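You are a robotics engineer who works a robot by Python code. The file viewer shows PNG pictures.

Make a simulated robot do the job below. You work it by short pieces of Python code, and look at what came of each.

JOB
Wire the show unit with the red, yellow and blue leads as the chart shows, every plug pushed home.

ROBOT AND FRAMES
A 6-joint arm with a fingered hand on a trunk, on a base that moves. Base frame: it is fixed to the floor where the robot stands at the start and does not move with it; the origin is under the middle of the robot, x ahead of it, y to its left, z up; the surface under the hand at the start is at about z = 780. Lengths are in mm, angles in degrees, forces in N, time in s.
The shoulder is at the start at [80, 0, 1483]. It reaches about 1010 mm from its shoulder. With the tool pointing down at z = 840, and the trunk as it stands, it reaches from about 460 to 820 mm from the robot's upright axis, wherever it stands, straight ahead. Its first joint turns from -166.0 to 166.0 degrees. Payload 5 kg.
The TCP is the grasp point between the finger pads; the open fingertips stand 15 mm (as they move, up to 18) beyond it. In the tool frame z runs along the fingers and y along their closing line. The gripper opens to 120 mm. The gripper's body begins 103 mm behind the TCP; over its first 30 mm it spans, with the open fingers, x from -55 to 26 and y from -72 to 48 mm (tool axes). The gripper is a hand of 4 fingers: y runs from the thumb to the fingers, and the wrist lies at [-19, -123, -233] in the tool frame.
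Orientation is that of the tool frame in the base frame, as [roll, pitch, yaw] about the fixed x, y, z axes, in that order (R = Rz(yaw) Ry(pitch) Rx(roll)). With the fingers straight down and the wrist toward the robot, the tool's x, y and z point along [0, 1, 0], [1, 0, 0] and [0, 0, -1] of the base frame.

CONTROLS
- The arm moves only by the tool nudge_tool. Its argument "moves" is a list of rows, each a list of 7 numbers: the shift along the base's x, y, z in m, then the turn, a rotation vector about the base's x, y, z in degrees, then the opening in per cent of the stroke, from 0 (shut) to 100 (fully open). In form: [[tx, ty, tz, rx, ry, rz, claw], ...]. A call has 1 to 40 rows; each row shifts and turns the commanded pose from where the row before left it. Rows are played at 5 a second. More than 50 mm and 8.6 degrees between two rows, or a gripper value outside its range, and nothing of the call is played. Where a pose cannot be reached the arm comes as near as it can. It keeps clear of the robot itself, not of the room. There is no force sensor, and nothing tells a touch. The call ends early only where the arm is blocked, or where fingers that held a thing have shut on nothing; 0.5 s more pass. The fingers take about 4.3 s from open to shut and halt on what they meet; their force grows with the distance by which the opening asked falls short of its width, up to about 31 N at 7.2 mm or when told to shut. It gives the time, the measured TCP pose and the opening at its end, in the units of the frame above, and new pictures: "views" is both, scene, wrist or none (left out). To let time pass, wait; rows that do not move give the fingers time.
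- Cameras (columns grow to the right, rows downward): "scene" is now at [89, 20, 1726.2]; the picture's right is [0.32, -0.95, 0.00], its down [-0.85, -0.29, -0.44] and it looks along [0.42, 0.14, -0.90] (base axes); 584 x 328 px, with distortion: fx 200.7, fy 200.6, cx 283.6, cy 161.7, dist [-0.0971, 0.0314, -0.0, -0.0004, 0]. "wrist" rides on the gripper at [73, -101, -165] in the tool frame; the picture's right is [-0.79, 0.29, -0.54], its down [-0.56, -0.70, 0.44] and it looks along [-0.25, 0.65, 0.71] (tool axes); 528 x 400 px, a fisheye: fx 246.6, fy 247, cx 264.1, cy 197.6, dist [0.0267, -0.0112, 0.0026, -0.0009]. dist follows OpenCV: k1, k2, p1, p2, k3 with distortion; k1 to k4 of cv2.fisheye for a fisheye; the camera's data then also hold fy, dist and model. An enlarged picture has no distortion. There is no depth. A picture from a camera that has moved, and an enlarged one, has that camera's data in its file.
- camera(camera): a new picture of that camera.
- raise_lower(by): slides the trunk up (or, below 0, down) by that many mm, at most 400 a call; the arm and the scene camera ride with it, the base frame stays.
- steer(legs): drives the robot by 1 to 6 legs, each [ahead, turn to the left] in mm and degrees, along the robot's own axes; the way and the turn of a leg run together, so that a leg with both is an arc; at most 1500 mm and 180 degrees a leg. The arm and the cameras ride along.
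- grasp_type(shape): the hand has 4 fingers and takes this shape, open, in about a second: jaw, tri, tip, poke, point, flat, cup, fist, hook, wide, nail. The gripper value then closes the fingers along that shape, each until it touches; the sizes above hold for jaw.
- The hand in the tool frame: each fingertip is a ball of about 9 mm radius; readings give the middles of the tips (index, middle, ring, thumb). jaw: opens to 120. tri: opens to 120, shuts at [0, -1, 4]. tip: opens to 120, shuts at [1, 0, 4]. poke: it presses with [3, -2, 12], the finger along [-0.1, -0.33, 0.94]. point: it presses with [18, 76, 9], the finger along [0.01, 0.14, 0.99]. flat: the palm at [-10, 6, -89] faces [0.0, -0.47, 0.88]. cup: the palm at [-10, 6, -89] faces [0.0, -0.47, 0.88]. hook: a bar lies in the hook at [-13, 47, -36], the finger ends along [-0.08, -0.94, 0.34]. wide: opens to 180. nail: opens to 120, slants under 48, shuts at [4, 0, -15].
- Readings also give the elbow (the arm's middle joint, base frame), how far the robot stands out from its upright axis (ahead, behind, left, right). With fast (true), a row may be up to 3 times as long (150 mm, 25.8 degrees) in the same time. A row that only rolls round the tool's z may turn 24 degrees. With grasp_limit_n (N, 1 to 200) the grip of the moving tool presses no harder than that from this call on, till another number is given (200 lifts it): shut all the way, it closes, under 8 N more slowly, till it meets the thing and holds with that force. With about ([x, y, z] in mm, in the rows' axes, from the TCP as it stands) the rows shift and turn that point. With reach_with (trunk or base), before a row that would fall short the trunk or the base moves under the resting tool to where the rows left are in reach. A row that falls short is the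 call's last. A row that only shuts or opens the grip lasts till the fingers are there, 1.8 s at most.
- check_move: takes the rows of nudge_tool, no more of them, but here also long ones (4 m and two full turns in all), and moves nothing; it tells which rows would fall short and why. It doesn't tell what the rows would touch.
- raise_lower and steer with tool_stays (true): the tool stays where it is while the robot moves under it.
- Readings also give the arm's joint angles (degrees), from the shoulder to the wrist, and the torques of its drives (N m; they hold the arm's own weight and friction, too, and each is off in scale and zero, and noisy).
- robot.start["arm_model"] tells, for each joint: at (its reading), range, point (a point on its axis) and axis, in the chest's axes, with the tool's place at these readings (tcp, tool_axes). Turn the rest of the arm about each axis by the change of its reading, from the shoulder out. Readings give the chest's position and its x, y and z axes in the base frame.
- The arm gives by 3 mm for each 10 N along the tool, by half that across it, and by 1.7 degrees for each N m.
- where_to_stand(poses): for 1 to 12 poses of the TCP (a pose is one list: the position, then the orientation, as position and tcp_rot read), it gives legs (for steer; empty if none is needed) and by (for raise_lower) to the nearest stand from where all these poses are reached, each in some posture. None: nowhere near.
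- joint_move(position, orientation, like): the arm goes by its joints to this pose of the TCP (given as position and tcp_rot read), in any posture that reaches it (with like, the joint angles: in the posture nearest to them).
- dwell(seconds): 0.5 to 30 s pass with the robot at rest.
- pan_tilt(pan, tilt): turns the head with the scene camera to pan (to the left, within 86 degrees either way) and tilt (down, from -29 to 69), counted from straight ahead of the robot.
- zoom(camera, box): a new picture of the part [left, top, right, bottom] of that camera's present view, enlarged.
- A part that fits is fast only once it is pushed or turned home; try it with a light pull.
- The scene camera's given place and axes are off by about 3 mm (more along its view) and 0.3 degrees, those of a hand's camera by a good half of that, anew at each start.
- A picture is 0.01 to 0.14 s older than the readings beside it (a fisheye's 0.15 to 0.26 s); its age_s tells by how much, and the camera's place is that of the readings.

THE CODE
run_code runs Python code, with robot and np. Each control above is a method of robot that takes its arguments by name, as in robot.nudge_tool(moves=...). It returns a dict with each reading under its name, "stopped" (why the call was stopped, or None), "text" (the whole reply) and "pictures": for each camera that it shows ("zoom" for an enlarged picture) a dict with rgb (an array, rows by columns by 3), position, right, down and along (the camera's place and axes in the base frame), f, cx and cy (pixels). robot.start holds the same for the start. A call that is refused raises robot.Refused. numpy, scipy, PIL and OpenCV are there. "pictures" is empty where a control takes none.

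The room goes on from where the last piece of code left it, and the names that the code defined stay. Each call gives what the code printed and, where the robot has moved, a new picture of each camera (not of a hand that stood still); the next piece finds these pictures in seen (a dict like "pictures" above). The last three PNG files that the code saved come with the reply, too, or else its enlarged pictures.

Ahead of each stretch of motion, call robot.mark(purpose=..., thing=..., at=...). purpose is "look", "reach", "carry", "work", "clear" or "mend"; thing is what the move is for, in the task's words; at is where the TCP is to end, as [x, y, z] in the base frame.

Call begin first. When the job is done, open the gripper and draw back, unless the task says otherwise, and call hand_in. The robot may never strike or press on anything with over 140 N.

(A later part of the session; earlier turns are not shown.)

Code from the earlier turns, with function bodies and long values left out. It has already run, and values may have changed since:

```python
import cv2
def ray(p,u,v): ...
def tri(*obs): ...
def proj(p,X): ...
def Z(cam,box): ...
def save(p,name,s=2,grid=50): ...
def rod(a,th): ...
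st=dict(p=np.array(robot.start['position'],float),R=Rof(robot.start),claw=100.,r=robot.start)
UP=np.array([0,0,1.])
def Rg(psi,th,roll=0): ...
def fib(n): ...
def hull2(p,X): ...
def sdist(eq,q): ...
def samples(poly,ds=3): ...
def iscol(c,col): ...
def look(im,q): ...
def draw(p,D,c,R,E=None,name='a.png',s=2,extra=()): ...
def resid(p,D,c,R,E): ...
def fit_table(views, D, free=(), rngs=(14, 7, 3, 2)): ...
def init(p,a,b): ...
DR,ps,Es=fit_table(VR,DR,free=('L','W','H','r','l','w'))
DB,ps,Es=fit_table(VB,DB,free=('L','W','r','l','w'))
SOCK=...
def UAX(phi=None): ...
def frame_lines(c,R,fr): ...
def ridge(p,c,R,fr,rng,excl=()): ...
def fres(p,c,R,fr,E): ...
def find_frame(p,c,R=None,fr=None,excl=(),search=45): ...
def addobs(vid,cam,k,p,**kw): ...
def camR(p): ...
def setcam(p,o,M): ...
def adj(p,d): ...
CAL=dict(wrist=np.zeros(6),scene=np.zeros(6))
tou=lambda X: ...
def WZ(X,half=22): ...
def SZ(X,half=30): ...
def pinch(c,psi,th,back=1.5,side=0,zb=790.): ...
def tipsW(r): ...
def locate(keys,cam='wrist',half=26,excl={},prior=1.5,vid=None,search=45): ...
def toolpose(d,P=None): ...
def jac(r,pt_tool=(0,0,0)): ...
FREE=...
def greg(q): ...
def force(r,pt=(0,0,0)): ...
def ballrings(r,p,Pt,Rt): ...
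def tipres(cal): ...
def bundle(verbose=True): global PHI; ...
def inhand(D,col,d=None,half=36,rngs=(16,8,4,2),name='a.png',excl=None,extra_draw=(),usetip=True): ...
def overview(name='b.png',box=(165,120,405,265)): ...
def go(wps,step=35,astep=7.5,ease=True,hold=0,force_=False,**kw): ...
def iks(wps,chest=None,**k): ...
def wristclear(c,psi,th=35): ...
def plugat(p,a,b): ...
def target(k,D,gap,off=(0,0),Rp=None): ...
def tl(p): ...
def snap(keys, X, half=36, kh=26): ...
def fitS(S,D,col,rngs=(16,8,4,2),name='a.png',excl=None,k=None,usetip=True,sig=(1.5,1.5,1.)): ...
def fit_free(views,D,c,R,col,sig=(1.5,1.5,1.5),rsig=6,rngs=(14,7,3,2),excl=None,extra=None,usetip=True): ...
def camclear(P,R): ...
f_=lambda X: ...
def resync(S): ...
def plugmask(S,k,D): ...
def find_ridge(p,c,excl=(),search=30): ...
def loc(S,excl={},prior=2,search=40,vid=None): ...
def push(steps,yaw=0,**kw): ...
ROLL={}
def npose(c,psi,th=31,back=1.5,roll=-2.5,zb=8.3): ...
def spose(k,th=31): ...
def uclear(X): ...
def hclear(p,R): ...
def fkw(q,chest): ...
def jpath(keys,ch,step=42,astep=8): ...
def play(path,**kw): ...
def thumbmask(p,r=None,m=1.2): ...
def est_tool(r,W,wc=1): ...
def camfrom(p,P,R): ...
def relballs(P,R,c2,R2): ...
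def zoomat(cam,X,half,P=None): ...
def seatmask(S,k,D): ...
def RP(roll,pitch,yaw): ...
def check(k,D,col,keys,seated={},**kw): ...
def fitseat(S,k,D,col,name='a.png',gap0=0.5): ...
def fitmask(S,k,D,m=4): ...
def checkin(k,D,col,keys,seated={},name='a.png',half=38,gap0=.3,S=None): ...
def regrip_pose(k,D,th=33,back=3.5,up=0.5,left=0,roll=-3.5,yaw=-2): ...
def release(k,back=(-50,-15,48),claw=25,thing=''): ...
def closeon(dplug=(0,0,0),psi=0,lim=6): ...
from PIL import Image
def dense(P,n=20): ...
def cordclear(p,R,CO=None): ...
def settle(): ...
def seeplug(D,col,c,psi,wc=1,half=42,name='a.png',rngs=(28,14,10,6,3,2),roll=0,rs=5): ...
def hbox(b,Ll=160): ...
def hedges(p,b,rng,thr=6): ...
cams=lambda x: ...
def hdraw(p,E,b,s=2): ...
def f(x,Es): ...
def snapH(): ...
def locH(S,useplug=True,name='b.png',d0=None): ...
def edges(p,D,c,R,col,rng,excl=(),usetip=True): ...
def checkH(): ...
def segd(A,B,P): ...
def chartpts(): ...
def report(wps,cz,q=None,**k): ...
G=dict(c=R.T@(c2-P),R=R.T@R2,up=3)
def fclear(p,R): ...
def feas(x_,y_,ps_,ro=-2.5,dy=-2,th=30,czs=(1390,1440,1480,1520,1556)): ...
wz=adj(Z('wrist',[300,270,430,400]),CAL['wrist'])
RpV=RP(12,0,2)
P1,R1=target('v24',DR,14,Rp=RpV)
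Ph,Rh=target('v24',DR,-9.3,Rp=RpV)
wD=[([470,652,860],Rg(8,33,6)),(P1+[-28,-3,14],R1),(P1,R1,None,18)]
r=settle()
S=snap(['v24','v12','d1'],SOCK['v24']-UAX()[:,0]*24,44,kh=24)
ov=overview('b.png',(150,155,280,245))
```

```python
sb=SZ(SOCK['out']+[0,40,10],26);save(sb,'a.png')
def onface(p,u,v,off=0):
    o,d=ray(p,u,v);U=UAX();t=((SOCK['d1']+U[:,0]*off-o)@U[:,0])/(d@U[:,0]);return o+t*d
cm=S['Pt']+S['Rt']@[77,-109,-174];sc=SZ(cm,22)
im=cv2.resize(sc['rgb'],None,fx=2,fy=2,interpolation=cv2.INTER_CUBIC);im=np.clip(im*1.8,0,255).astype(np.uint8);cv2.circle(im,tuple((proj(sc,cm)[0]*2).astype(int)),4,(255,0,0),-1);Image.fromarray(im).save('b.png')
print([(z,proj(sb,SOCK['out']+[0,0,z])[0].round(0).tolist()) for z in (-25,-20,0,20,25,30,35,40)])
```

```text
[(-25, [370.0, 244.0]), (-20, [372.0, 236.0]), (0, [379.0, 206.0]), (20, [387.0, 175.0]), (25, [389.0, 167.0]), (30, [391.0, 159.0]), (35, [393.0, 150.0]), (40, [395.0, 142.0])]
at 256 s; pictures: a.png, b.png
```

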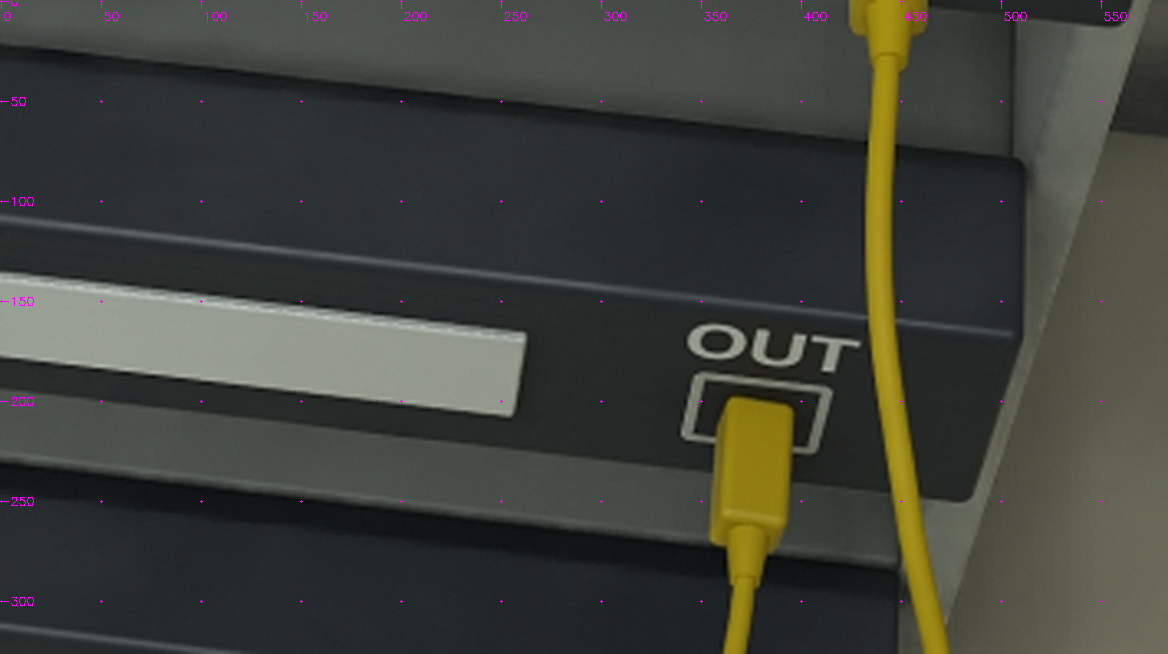

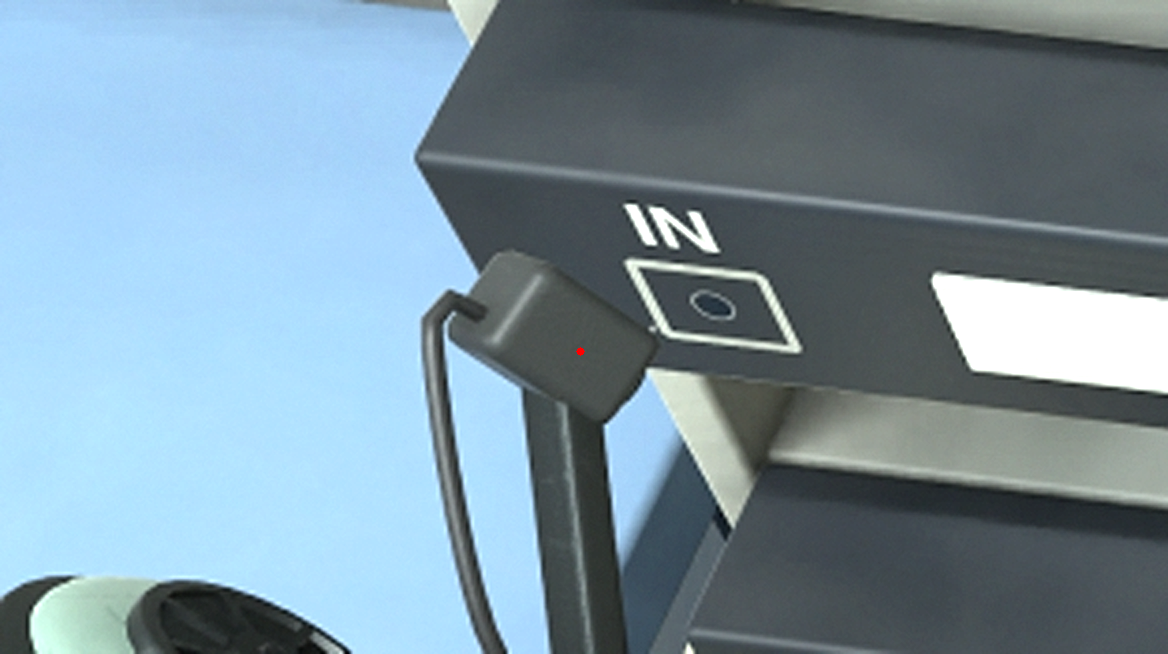

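```python
resync(S)
RpV=RP(14,-.8,-.8);P2,R2_=target('v24',DR,2,Rp=RpV);Ph,Rh=target('v24',DR,-9.3,Rp=RpV);print(camclear(Ph,Rh),Ph+Rh@[77,-109,-174],Ph+Rh@[8,50,-45])
robot.mark(purpose='work',thing='red plug into driver 24 V',at=Ph.tolist())
r=go([(P2,R2_)],step=8,grasp_limit_n=30);r=settle();FREE.append((r['joint angles'],r['joint torques']))
S=check('v24',DR,'red',['v24','v12'],usetip=False)
```

```text
24.981267694511825 [ 564.   722.2 1013. ] [563.9 613.6 826.1]
t 256.7 stop None pos [570.3, 673.6, 800.3] err [0.8 0.7 0.5] rerr [ 0.2 -0.1  0.2] open 4.6
 q [-27.3, 29.3, 0.0, 61.5, 147.6, 94.1, -24.2] tq [0.01, 23.91, -1.56, 9.21, -1.2, 0.12, -0.27]
 tips [[5.4, 9.8, -13.8], [-11.0, -2.7, -69.6], [-32.4, -4.8, -77.8], [3.7, -16.2, -16.6]] chest [13.2, 251.4, 1389.9] base [13.2, 251.5, 24.5]
t 257.2 stop None pos [570.2, 673.9, 800.4] err [0.7 1.  0.6] rerr [ 0.2 -0.1  0.2] open 4.6
 q [-27.3, 29.3, 0.0, 61.5, 147.6, 94.1, -24.2] tq [0.02, 23.49, -1.42, 9.09, -1.14, 0.3, -0.29]
 tips [[5.4, 9.8, -13.8], [-11.0, -2.7, -69.6], [-32.4, -4.8, -77.8], [3.7, -16.2, -16.6]] chest [13.2, 251.5, 1389.9] base [13.2, 251.5, 24.5]
loc dp [ 0.1  0.3 -0.9] dr [0.16, -0.02, -0.08] rms 0.47 [[63, 16, 35, 12], [84, 11, 74, 16]]
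fit c [567.4 673.2 812.4] rpy [14.3 -2.   2.5] med 0.27 [[104, 0]]
 in tool [  4.   -3.9 -11.5] change [0.  0.2 0.3] [ 0.  -1.3 -0.6] | tool-cmd [0.1 0.1 0. ] [ 0.2 -0.1  0. ]
 TIP (in,left,up) [-1.97, -0.1, 0.85] face [-11.26, 0.16, 0.53] roll,pitch,yaw [14.2 -2.2 -1.3]
 camclear 36.8
at 257 s; pictures: scene, wrist, a.png
```

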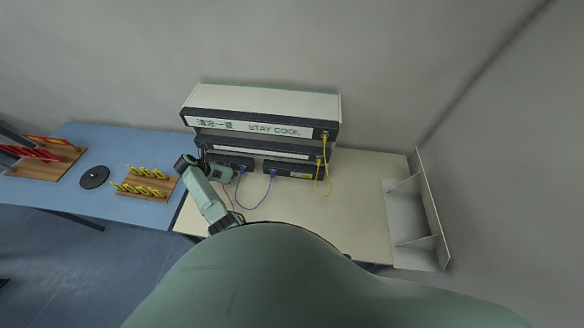

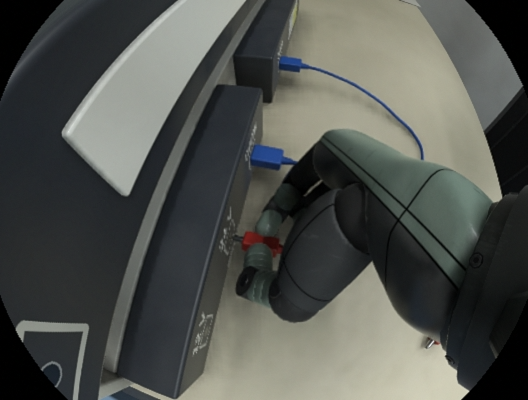

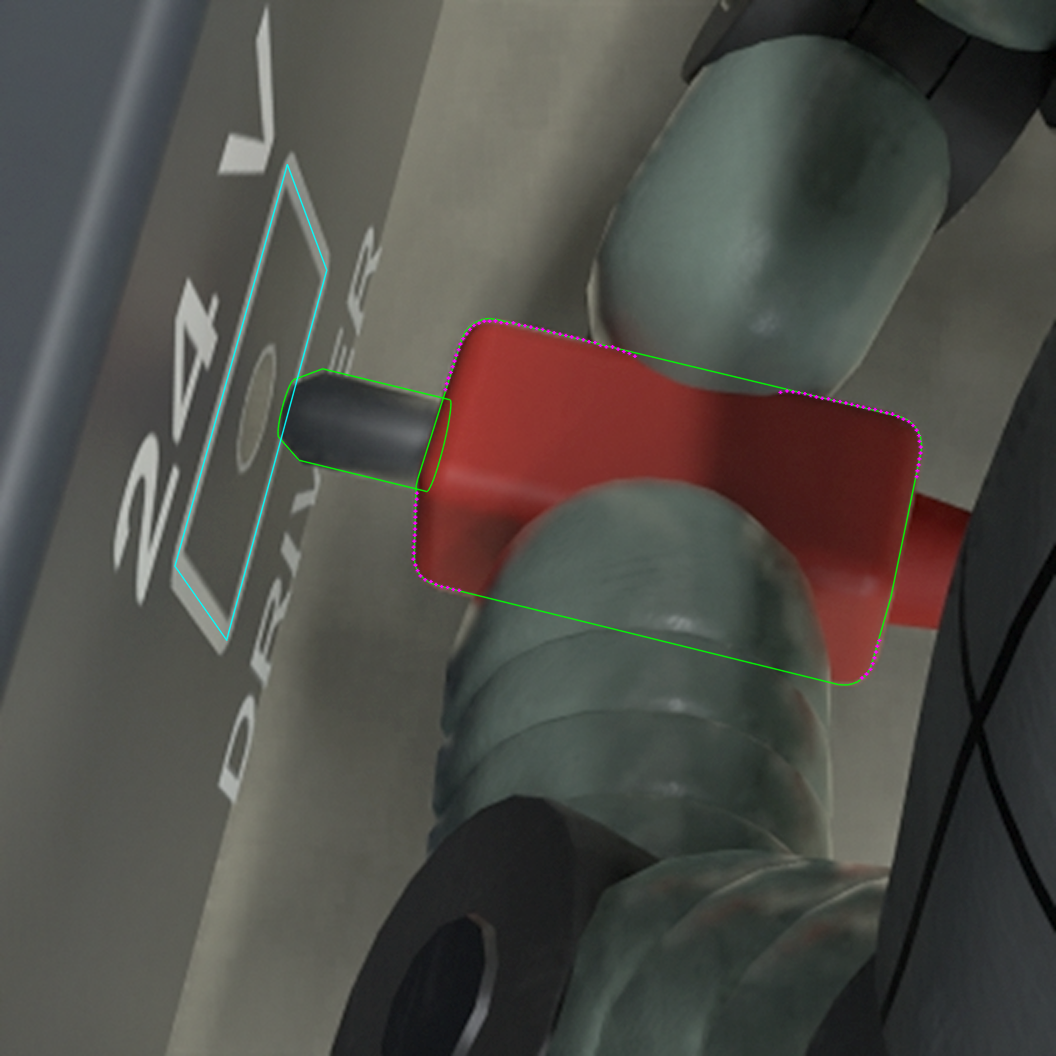

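```python
def chk(k,col,keys,**kw):
    r=settle();F=force(r,G['c']+G['R']@[18,0,0]);print(' F',UAX().T@F[0]);return check(k,DR,col,keys,usetip=False,**kw)
r=push([(1.5,0,-.3,0,.6,0),(3,0,0),(3.5,0,0)])
S=chk('v24','red',['v24','v12'])
```

```text
t 258.2 stop None pos [576.2, 674.0, 798.8] err [-1.3  0.5 -0.7] rerr [-0.1 -0.3  0.2] open 5.0
 q [-26.7, 30.3, 0.0, 59.8, 147.9, 93.6, -24.6] tq [1.79, 26.99, -1.37, 10.38, -2.06, -0.99, -0.15]
 tips [[6.6, 9.9, -14.2], [-11.0, -2.7, -69.6], [-32.4, -4.8, -77.8], [2.7, -15.7, -16.5]] chest [12.6, 251.0, 1390.4] base [13.1, 251.5, 24.5]
 F(in,left,up) [-6.2 -1.  -1. ] (array([1.4]), [1.38, 3.42, 1.42, -0.95, -1.26, 0.18], np.float64(0.76))
t 258.9 stop None pos [576.4, 673.7, 800.4] err [-1.1  0.2  0.9] rerr [ 0.1 -0.4  0.2] open 4.5
 q [-26.7, 30.5, 0.0, 59.8, 147.8, 93.5, -24.5] tq [2.19, 24.38, -1.82, 9.67, -1.7, -0.55, -0.31]
 tips [[5.4, 10.7, -14.2], [-11.0, -2.7, -69.6], [-32.4, -4.8, -77.8], [2.7, -15.7, -16.5]] chest [12.6, 251.0, 1390.4] base [13.2, 251.5, 24.5]
 F [-5.2 -0.2  1.5]
loc dp [-0.2 -0.5 -0.1] dr [0.15, 0.05, 0.0] rms 0.53 [[36, 15, 30, 11], [85, 9, 75, 15]]
fit c [573.2 673.2 812.6] rpy [13.6 -1.4  4. ] med 0.26 [[103, 0]]
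 in tool [  3.3  -3.4 -11.9] change [-0.9 -0.4 -0.1] [-0.5  0.6  1.4] | tool-cmd [-1.4  0.1  0.7] [ 0.2 -0.3  0. ]
 TIP (in,left,up) [3.82, 0.11, 0.82] face [-5.48, 0.12, 0.59] roll,pitch,yaw [13.6 -1.4  0.1]
 camclear 28.7
at 259 s; pictures: scene, wrist, a.png
```

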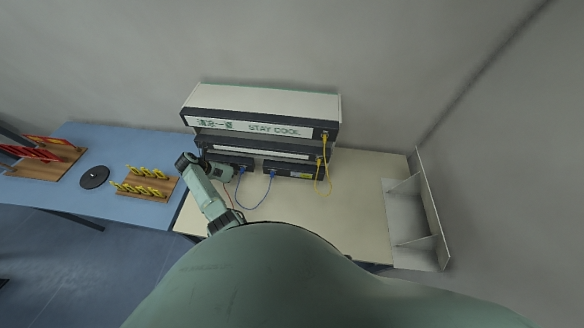

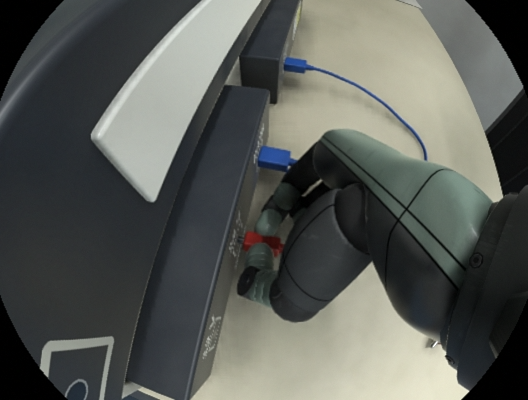

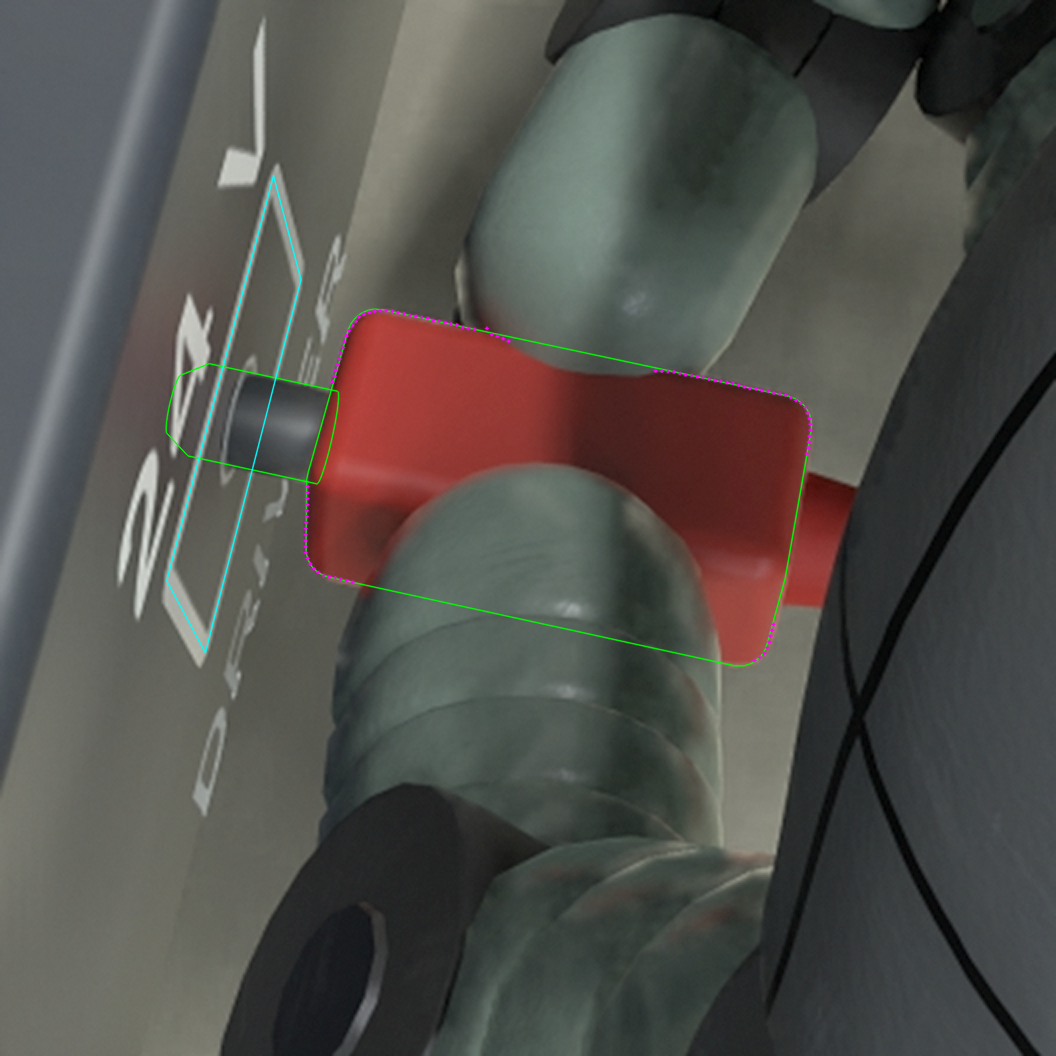

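```python
r=push([(3,.2,0,0,0,-.4),(3,.3,0,0,0,-.5),(2.5,.2,0)])
S=chk('v24','red',['v24','v12'])
```

```text
t 259.9 stop None pos [583.0, 675.1, 800.1] err [-2.9  0.3  0.6] rerr [ 0.5 -0.3  0.1] open 4.7
 q [-26.2, 31.6, 0.0, 57.7, 148.2, 92.9, -23.5] tq [2.62, 27.07, -1.28, 9.86, -1.95, -1.34, -0.23]
 tips [[5.4, 10.7, -14.2], [-11.0, -2.7, -69.6], [-32.4, -4.8, -77.8], [2.7, -15.7, -16.5]] chest [12.2, 250.8, 1390.4] base [13.1, 251.5, 24.5]
 F(in,left,up) [-8.7 -1.4  1.8] (array([0.4]), [2.21, 3.07, 0.92, -0.85, -1.62, 0.1], np.float64(0.76))
t 260.6 stop None pos [583.1, 675.0, 800.1] err [-2.8  0.2  0.6] rerr [ 0.5 -0.3  0.1] open 4.7
 q [-26.2, 31.7, 0.0, 57.6, 148.2, 92.9, -23.5] tq [3.08, 27.27, -1.56, 9.9, -2.07, -1.3, -0.28]
 tips [[5.4, 10.7, -14.2], [-11.0, -2.7, -69.6], [-32.4, -4.8, -77.8], [2.7, -15.7, -16.5]] chest [11.6, 251.8, 1390.2] base [13.2, 251.5, 24.5]
 F [-9.  -1.2  1.8]
loc dp [ 0.2 -1.4 -0.7] dr [0.21, -0.02, -0.0] rms 0.6 [[19, 13, 0, 9], [86, 7, 76, 14]]
fit c [578.6 673.7 811.9] rpy [15.3 -1.6  3.6] med 0.26 [[84, 0]]
 in tool [  2.8  -3.2 -11.9] change [-0.5 -0.1 -0.2] [ 1.4 -0.2  0.7] | tool-cmd [-4.  -0.5  0.2] [ 0.5 -0.2 -0.1]
 TIP (in,left,up) [9.21, -0.02, 0.2] face [-0.08, 0.07, -0.07] roll,pitch,yaw [15.3 -1.7 -0.3]
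 camclear 21.6
at 261 s; pictures: scene, wrist, a.png
```

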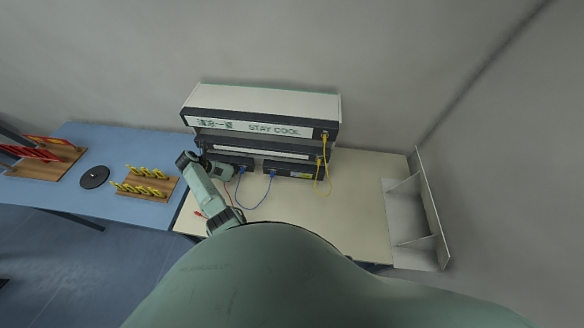

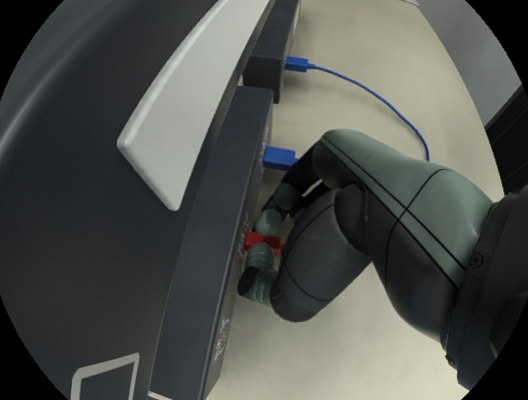

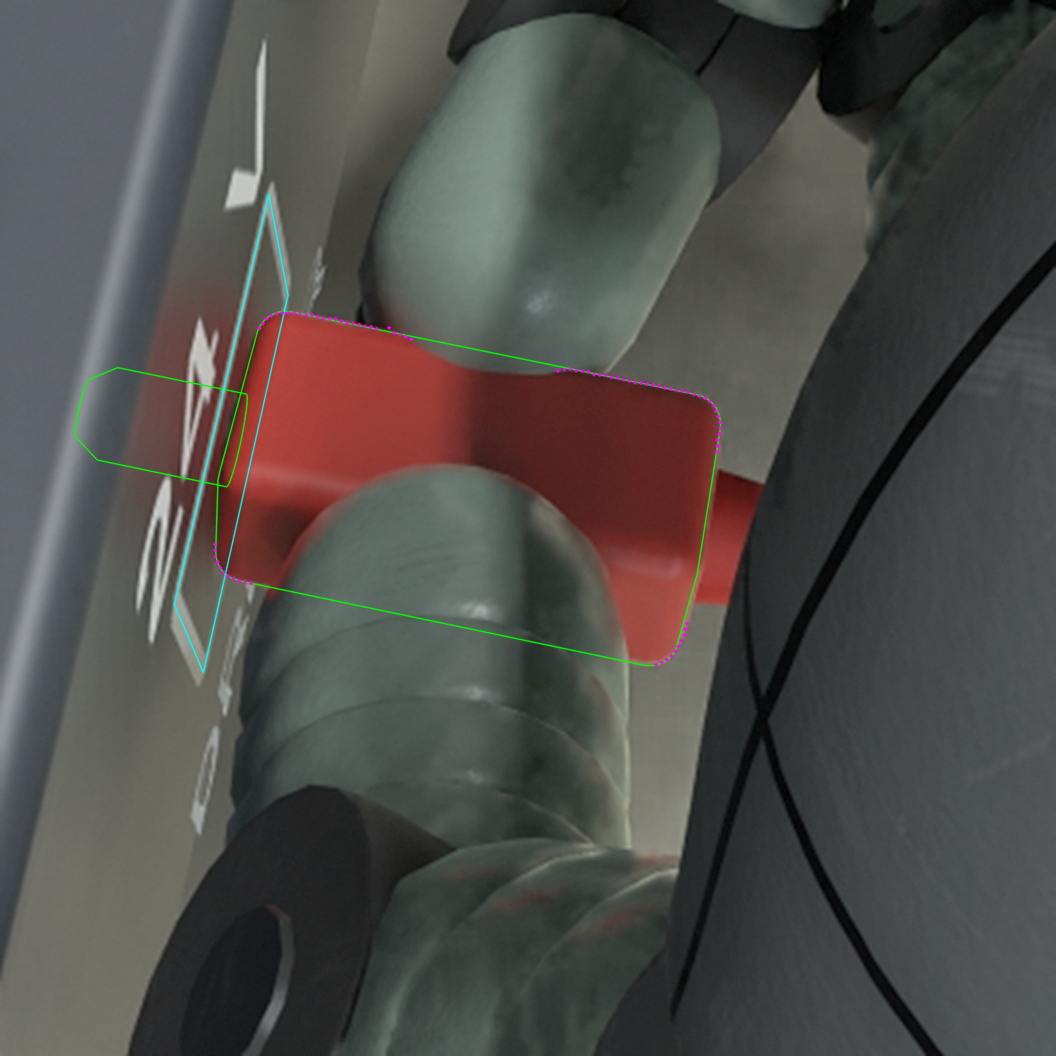

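```python
r=push([(3.5,0,0),(0,0,0)])
r=push([(-5,-.2,0),(-4,-.3,0),(-1.8,0,0)])
S=chk('v24','red',['v24','v12'])
ov=overview('b.png',(165,185,265,245))
```

```text
t 261.2 stop None pos [583.3, 675.0, 800.2] err [-6.1 -0.   0.7] rerr [ 0.4 -0.2  0. ] open 4.7
 q [-26.1, 31.8, 0.0, 57.3, 148.3, 92.8, -23.6] tq [4.38, 30.25, -1.73, 11.52, -3.37, -2.5, -0.09]
 tips [[6.0, 11.1, -13.9], [-11.0, -2.7, -69.6], [-32.4, -4.8, -77.8], [2.1, -15.9, -17.1]] chest [9.9, 252.7, 1390.8] base [13.1, 251.5, 24.5]
 F(in,left,up) [-15.4  -1.5   0.3] (array([5.1]), [3.97, 6.19, 2.58, -2.27, -2.78, 0.24], np.float64(0.76))
t 262.3 stop None pos [579.0, 675.7, 800.5] err [0.3 2.  1. ] rerr [ 0.4 -0.2  0. ] open 4.5
 q [-26.5, 31.1, 0.0, 58.8, 148.2, 93.4, -23.6] tq [0.93, 23.92, -1.39, 8.38, -1.09, 0.73, -0.2]
 tips [[9.2, 10.0, -14.4], [-11.0, -2.1, -69.7], [-33.2, -4.4, -79.4], [6.2, -16.5, -16.1]] chest [13.4, 252.4, 1391.3] base [13.3, 251.6, 24.5]
 F(in,left,up) [ 1.2  1.4 -0.6] (array([5.6]), [0.52, 0.08, -0.57, 0.01, 0.46, 0.13], np.float64(0.76))
t 262.9 stop None pos [580.2, 675.3, 800.3] err [1.5 1.6 0.8] rerr [ 0.4 -0.2  0.2] open 4.1
 q [-26.5, 31.1, 0.0, 58.8, 148.2, 93.4, -23.7] tq [0.16, 21.58, -1.57, 7.96, -0.67, 1.25, -0.42]
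 tips [[5.3, 10.2, -14.0], [-10.8, -3.3, -69.6], [-32.6, -4.7, -78.2], [4.9, -16.6, -15.6]] chest [13.5, 252.5, 1391.4] base [13.2, 251.5, 24.5]
 F [3.9 1.5 0.5]
loc dp [-0.5 -1.  -0.6] dr [0.28, 0.03, -0.02] rms 0.62 [[35, 13, 0, 9], [85, 7, 75, 14]]
fit c [578.3 674.9 812.8] rpy [17.7  0.8 -0.2] med 0.23 [[85, 0]]
 in tool [  4.8  -4.1 -11. ] change [2.3 0.6 0.1] [ 2.3  1.2 -4.5] | tool-cmd [0.8 0.8 0.8] [ 0.6 -0.2  0.1]
 TIP (in,left,up) [8.99, -0.31, 0.09] face [-0.29, 0.4, 0.22] roll,pitch,yaw [17.7  0.1 -4.4]
 camclear 24.1
at 263 s; pictures: scene, wrist, a.png, b.png
```

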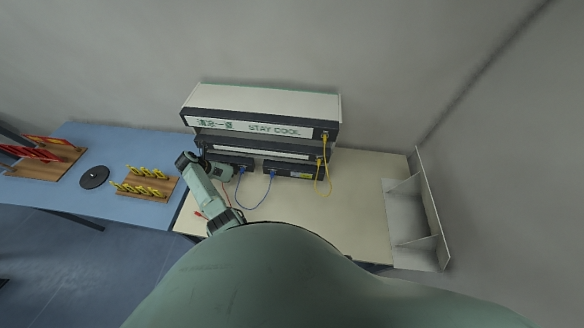

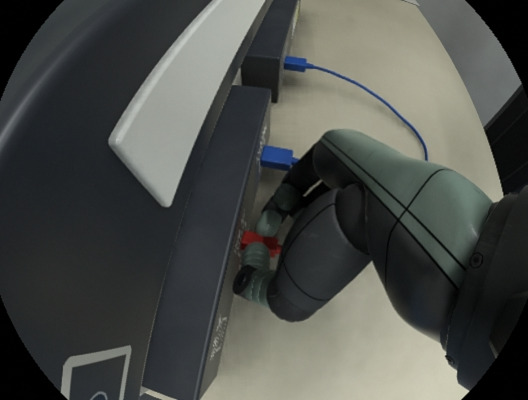

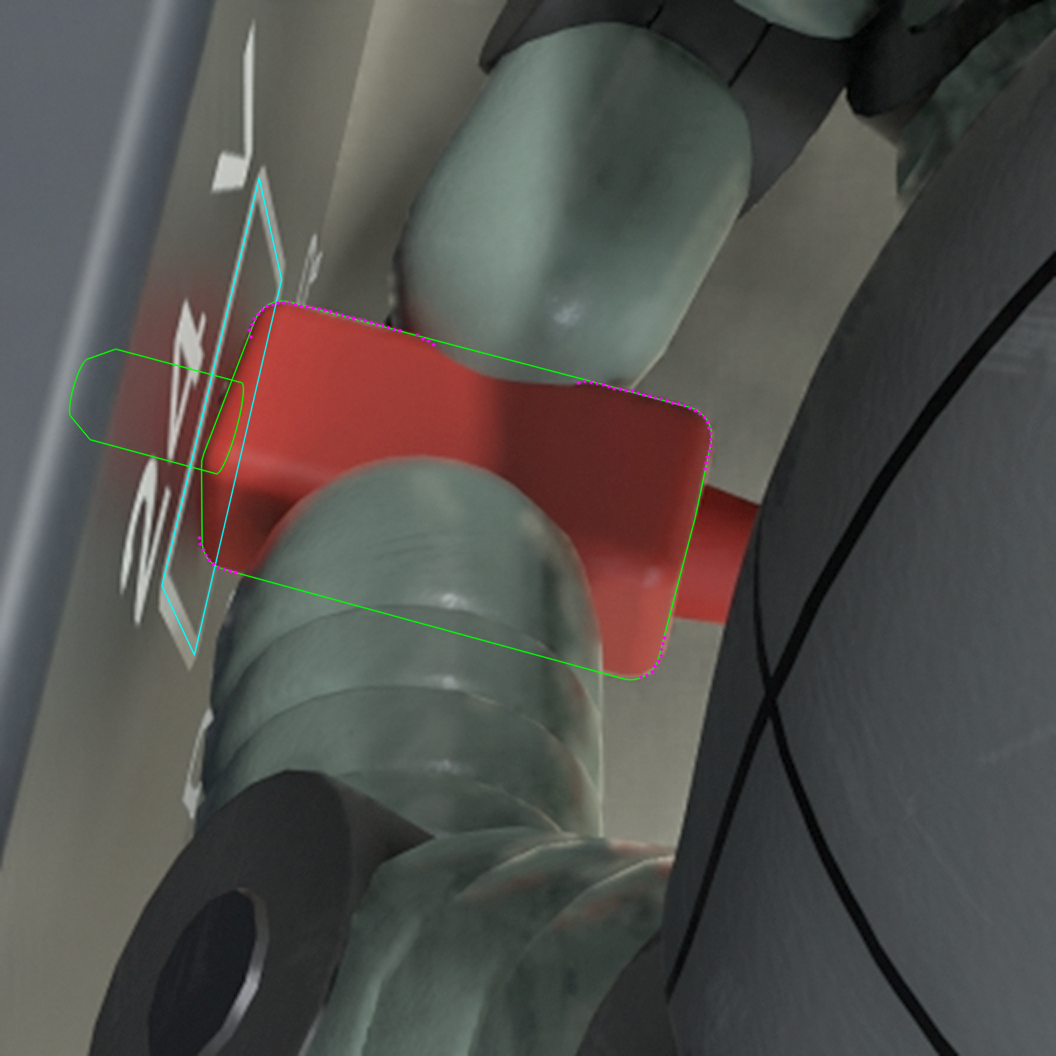

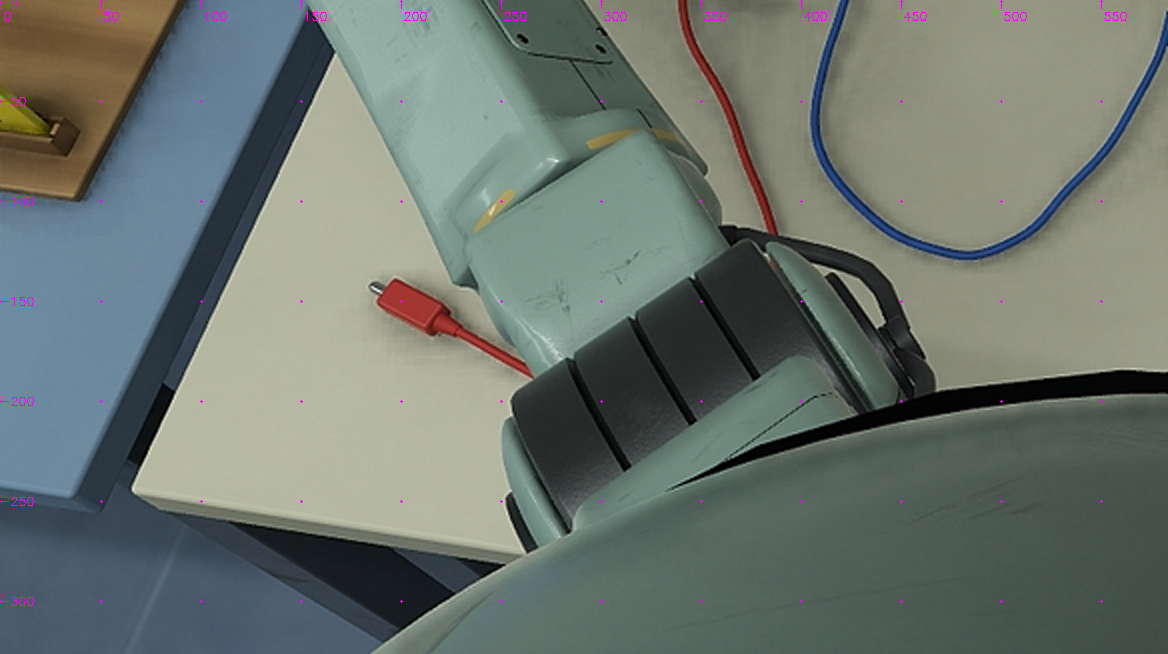

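```python
r=push([(3,0,-.2),(3,0,0)])
S=chk('v24','red',['v24','v12'])
x_,y_,ps_=init(ov,(207,153),(186,144))
c,R2,Es=fit_free([ov],DR,np.array([x_,y_,788.]),rod(UP,ps_),'red',sig=(4,4,.3),rsig=np.array([6,2.5,8]),rngs=(10,6,4,3,2),usetip=False);psi=np.degrees(np.arctan2(R2[1,0],R2[0,0]));print(feas(c[0],c[1],psi))
```

```text
t 263.6 stop None pos [580.5, 675.4, 799.8] err [-4.2  1.2  0.5] rerr [ 0.2 -0.1  0.5] open 4.4
 q [-26.3, 31.5, 0.0, 58.1, 148.2, 93.1, -23.9] tq [3.71, 24.97, -1.65, 9.54, -2.37, -0.91, -0.09]
 tips [[5.3, 10.2, -14.0], [-10.8, -3.3, -69.6], [-32.6, -4.7, -78.2], [5.4, -16.3, -16.2]] chest [11.9, 252.0, 1390.5] base [13.0, 251.5, 24.5]
 F(in,left,up) [-9.   1.2  2.1] (array([3.7]), [3.3, 1.0, 0.59, -1.27, -1.18, 0.24], np.float64(0.76))
t 264.1 stop None pos [580.6, 675.3, 799.8] err [-4.1  1.1  0.5] rerr [ 0.2 -0.3  0.4] open 4.4
 q [-26.3, 31.4, 0.0, 58.1, 148.1, 93.1, -23.9] tq [4.7, 25.77, -1.91, 9.65, -2.58, -0.77, -0.05]
 tips [[5.3, 10.2, -14.0], [-10.8, -3.3, -69.6], [-32.6, -4.7, -78.2], [5.4, -16.3, -16.2]] chest [11.9, 252.1, 1390.5] base [13.1, 251.5, 24.5]
 F [-9.3  2.   1.4]
loc dp [-0.2 -1.  -0.4] dr [0.16, 0.0, 0.05] rms 0.63 [[33, 14, 0, 9], [86, 7, 76, 14]]
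fit c [578.4 674.9 812.5] rpy [17.5  0.8 -0.6] med 0.3 [[86, 0]]
 in tool [  4.5  -4.  -11.2] change [-0.4 -0.1  0.1] [ 0.  -0.3 -0.6] | tool-cmd [-4.8  0.8  0.6] [ 0.4 -0.1  0.3]
 TIP (in,left,up) [9.0, -0.45, -0.18] face [-0.27, 0.33, -0.06] roll,pitch,yaw [17.5  0.  -4.9]
 camclear 23.7
fit c [333.  727.1 788. ] rpy [-1.6  0.  77.1] med 0.01 [[25, 0]]
(np.float64(77.05725925629484), 420, [(1390, 137, 69), (1440, 134, 63), (1480, 131, 58), (1520, 127, 53), (1556, 122, 48)])
at 264 s; pictures: scene, wrist, a.png
```

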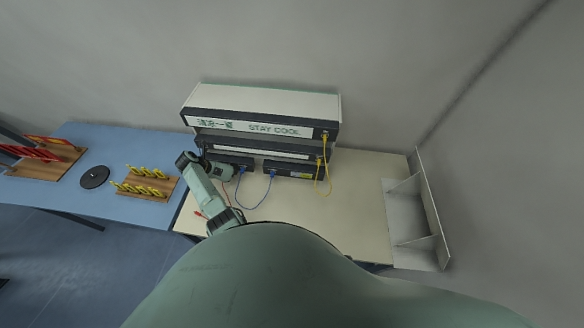

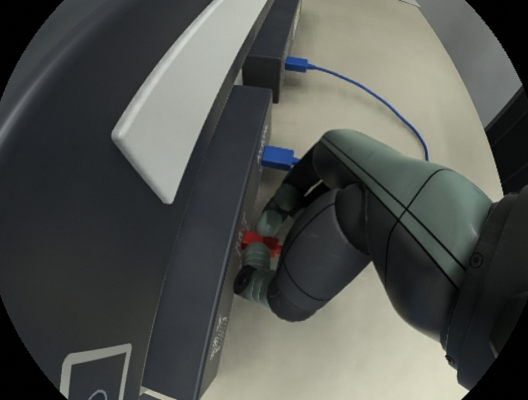

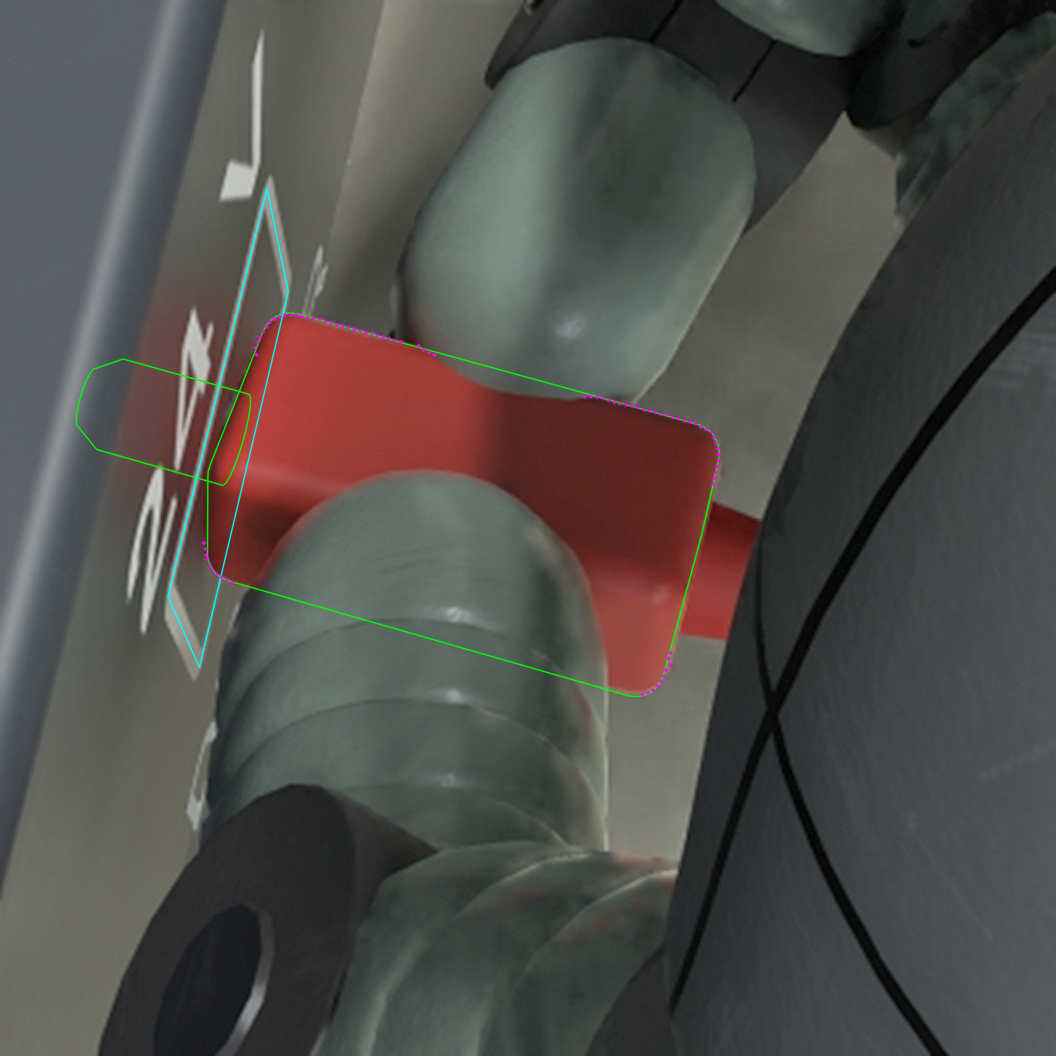

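```python
r=push([(1,-.6,0,0,0,1.8),(1,-.6,0,0,0,1.7)])
S=chk('v24','red',['v24','v12'])
```

```text
t 264.9 stop None pos [582.3, 673.6, 800.0] err [-4.4  0.5  0.7] rerr [-0.  -0.2  0.4] open 4.2
 q [-26.0, 30.0, 0.0, 60.5, 147.8, 92.2, -27.7] tq [4.86, 26.47, -1.5, 9.93, -2.88, -1.24, 0.0]
 tips [[5.3, 10.2, -14.0], [-10.8, -3.3, -69.6], [-32.6, -4.7, -78.2], [3.9, -16.2, -15.6]] chest [11.7, 252.1, 1390.6] base [13.2, 251.5, 24.5]
 F(in,left,up) [-11.3   1.5   1.4] (array([1.]), [4.45, 2.93, 0.89, -1.76, -1.44, 0.33], np.float64(0.76))
t 265.4 stop None pos [582.3, 673.6, 800.0] err [-4.4  0.5  0.7] rerr [-0.  -0.2  0.4] open 4.2
 q [-26.0, 30.0, 0.0, 60.4, 147.8, 92.2, -27.6] tq [5.91, 26.42, -1.53, 9.86, -2.8, -1.23, -0.09]
 tips [[5.3, 10.2, -14.0], [-10.8, -3.3, -69.6], [-32.6, -4.7, -78.2], [3.9, -16.2, -15.6]] chest [11.7, 252.1, 1390.5] base [13.2, 251.5, 24.5]
 F [-12.1   1.6   2.6]
loc dp [-0.3 -0.2 -1. ] dr [0.21, 0.06, -0.03] rms 0.67 [[9, 14, 0, 9], [85, 6, 75, 15]]
fit c [578.9 673.9 814.4] rpy [11.9  2.2  3.8] med 0.33 [[96, 0]]
 in tool [  4.5  -5.  -12.9] change [-0.8  1.   1.5] [-5.3  1.7  0.7] | tool-cmd [-5.6  0.4  0.8] [ 0.  -0.1  0.2]
 TIP (in,left,up) [9.47, 0.28, 1.13] face [0.18, 0.33, 1.49] roll,pitch,yaw [11.9  2.2 -0.6]
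 camclear 25.3
at 265 s; pictures: scene, wrist, a.png
```

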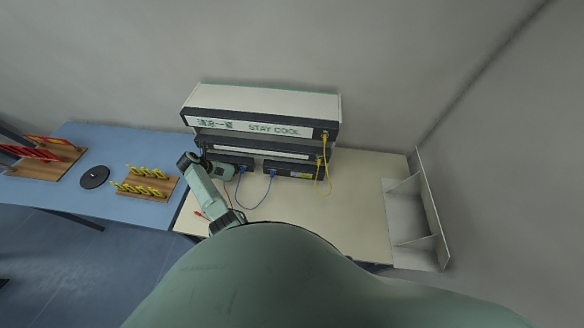

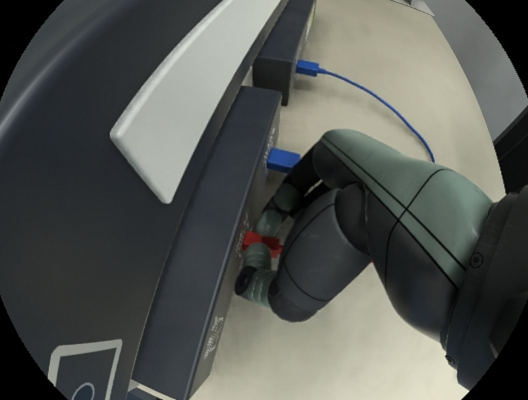

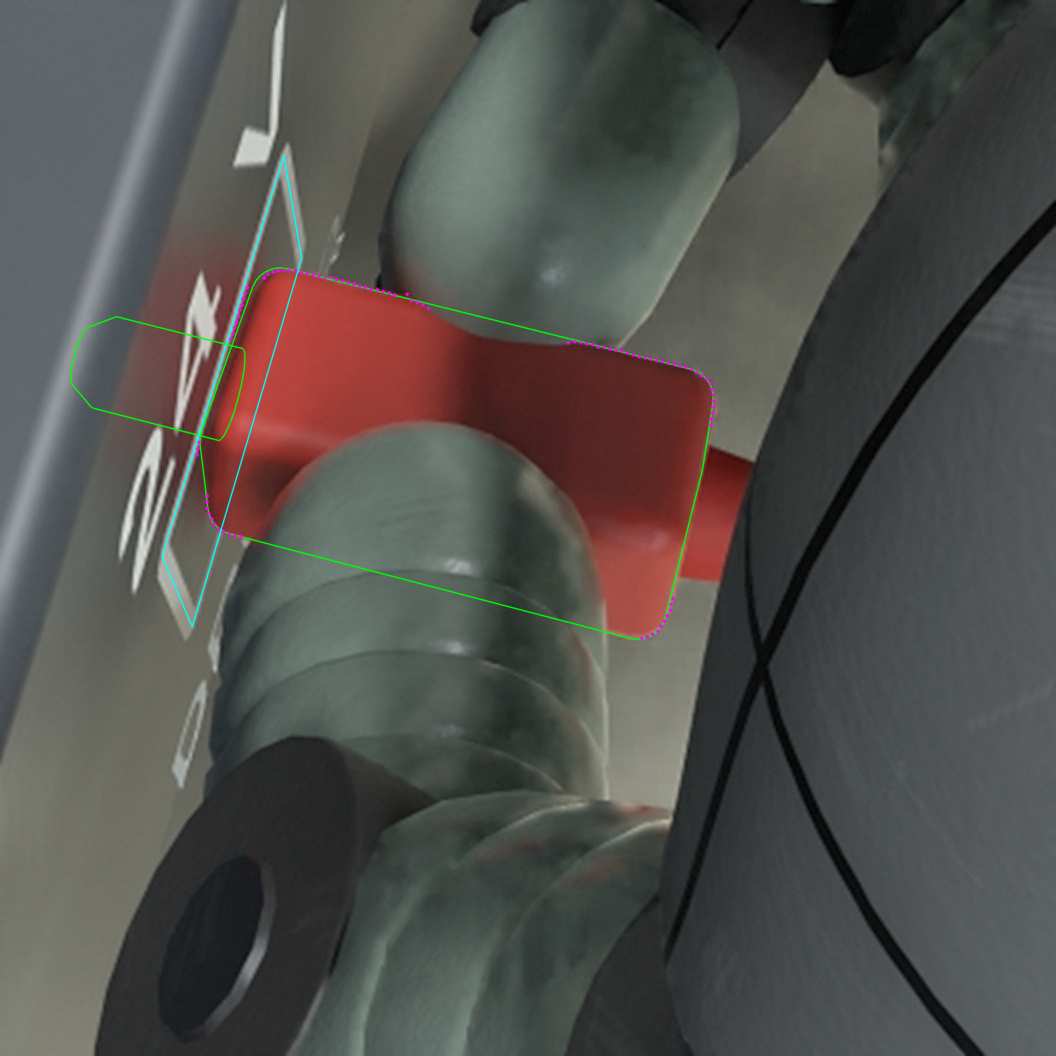

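```python
U=UAX()
Pb=st['p']+U@np.array([-56,14,50.])
robot.mark(purpose='clear',thing='red plug in driver 24 V',at=Pb.tolist())
d=U@[-4.3,0,0]
r=robot.nudge_tool(moves=[[*map(float,d/1000),0,0,0,0],[0,0,0,0,0,0,20]]);st['claw']=20;st['p']=st['p']+d
r=go([(st['p']+U@[-7,0,14],None),(Pb,Rg(8,30,8),22,22)],step=12);r=settle();FREE.append((r['joint angles'],r['joint torques']))
ROLL['v24']=16
S=checkin('v24',DR,'red',['v24','v12'],{'v24':DR})
```

```text
t 268.7 stop None pos [529.3, 683.8, 849.5] err [-0.6  0.7  0.2] rerr [ 0.2 -0.   0.5] open 25.7
 q [-33.2, 26.5, 0.0, 72.3, 139.8, 103.5, -36.5] tq [0.47, 22.69, -1.43, 8.62, -1.34, 0.12, -0.19]
 tips [[4.3, 22.0, -15.1], [-10.4, -3.8, -56.0], [-33.2, -8.6, -65.7], [3.5, -23.4, -15.4]] chest [12.9, 252.7, 1390.9] base [13.2, 251.5, 24.5]
t 269.2 stop None pos [529.7, 683.8, 849.6] err [-0.2  0.7  0.3] rerr [ 0.3 -0.2  0.2] open 25.7
 q [-33.2, 26.5, 0.0, 72.3, 139.8, 103.4, -36.4] tq [1.15, 22.33, -1.41, 8.98, -1.27, 0.14, -0.26]
 tips [[4.3, 22.0, -15.1], [-10.4, -3.8, -56.0], [-33.2, -8.6, -65.7], [3.5, -23.4, -15.4]] chest [12.9, 252.5, 1390.9] base [13.2, 251.5, 24.5]
loc dp [-1.1 -0.5  0.1] dr [0.06, 0.03, -0.02] rms 0.24 [[46, 14, 4, 18], [66, 16, 61, 17]]
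fit c [578.9 673.3 812.3] rpy [11.3 -0.7  4.8] med 0.12 [[91, 0]]
 SEAT face [0.23, 0.01, 0.11] [11.3 -0.6  0.7] | tool-cmd [-1.  -0.1  1. ] camclear 89.1
 balls in plug frame [array([-50.9,  -0.4,  51.5]), array([-54.3,  44.8,  49.1])]
at 269 s; pictures: scene, wrist, a.png
```

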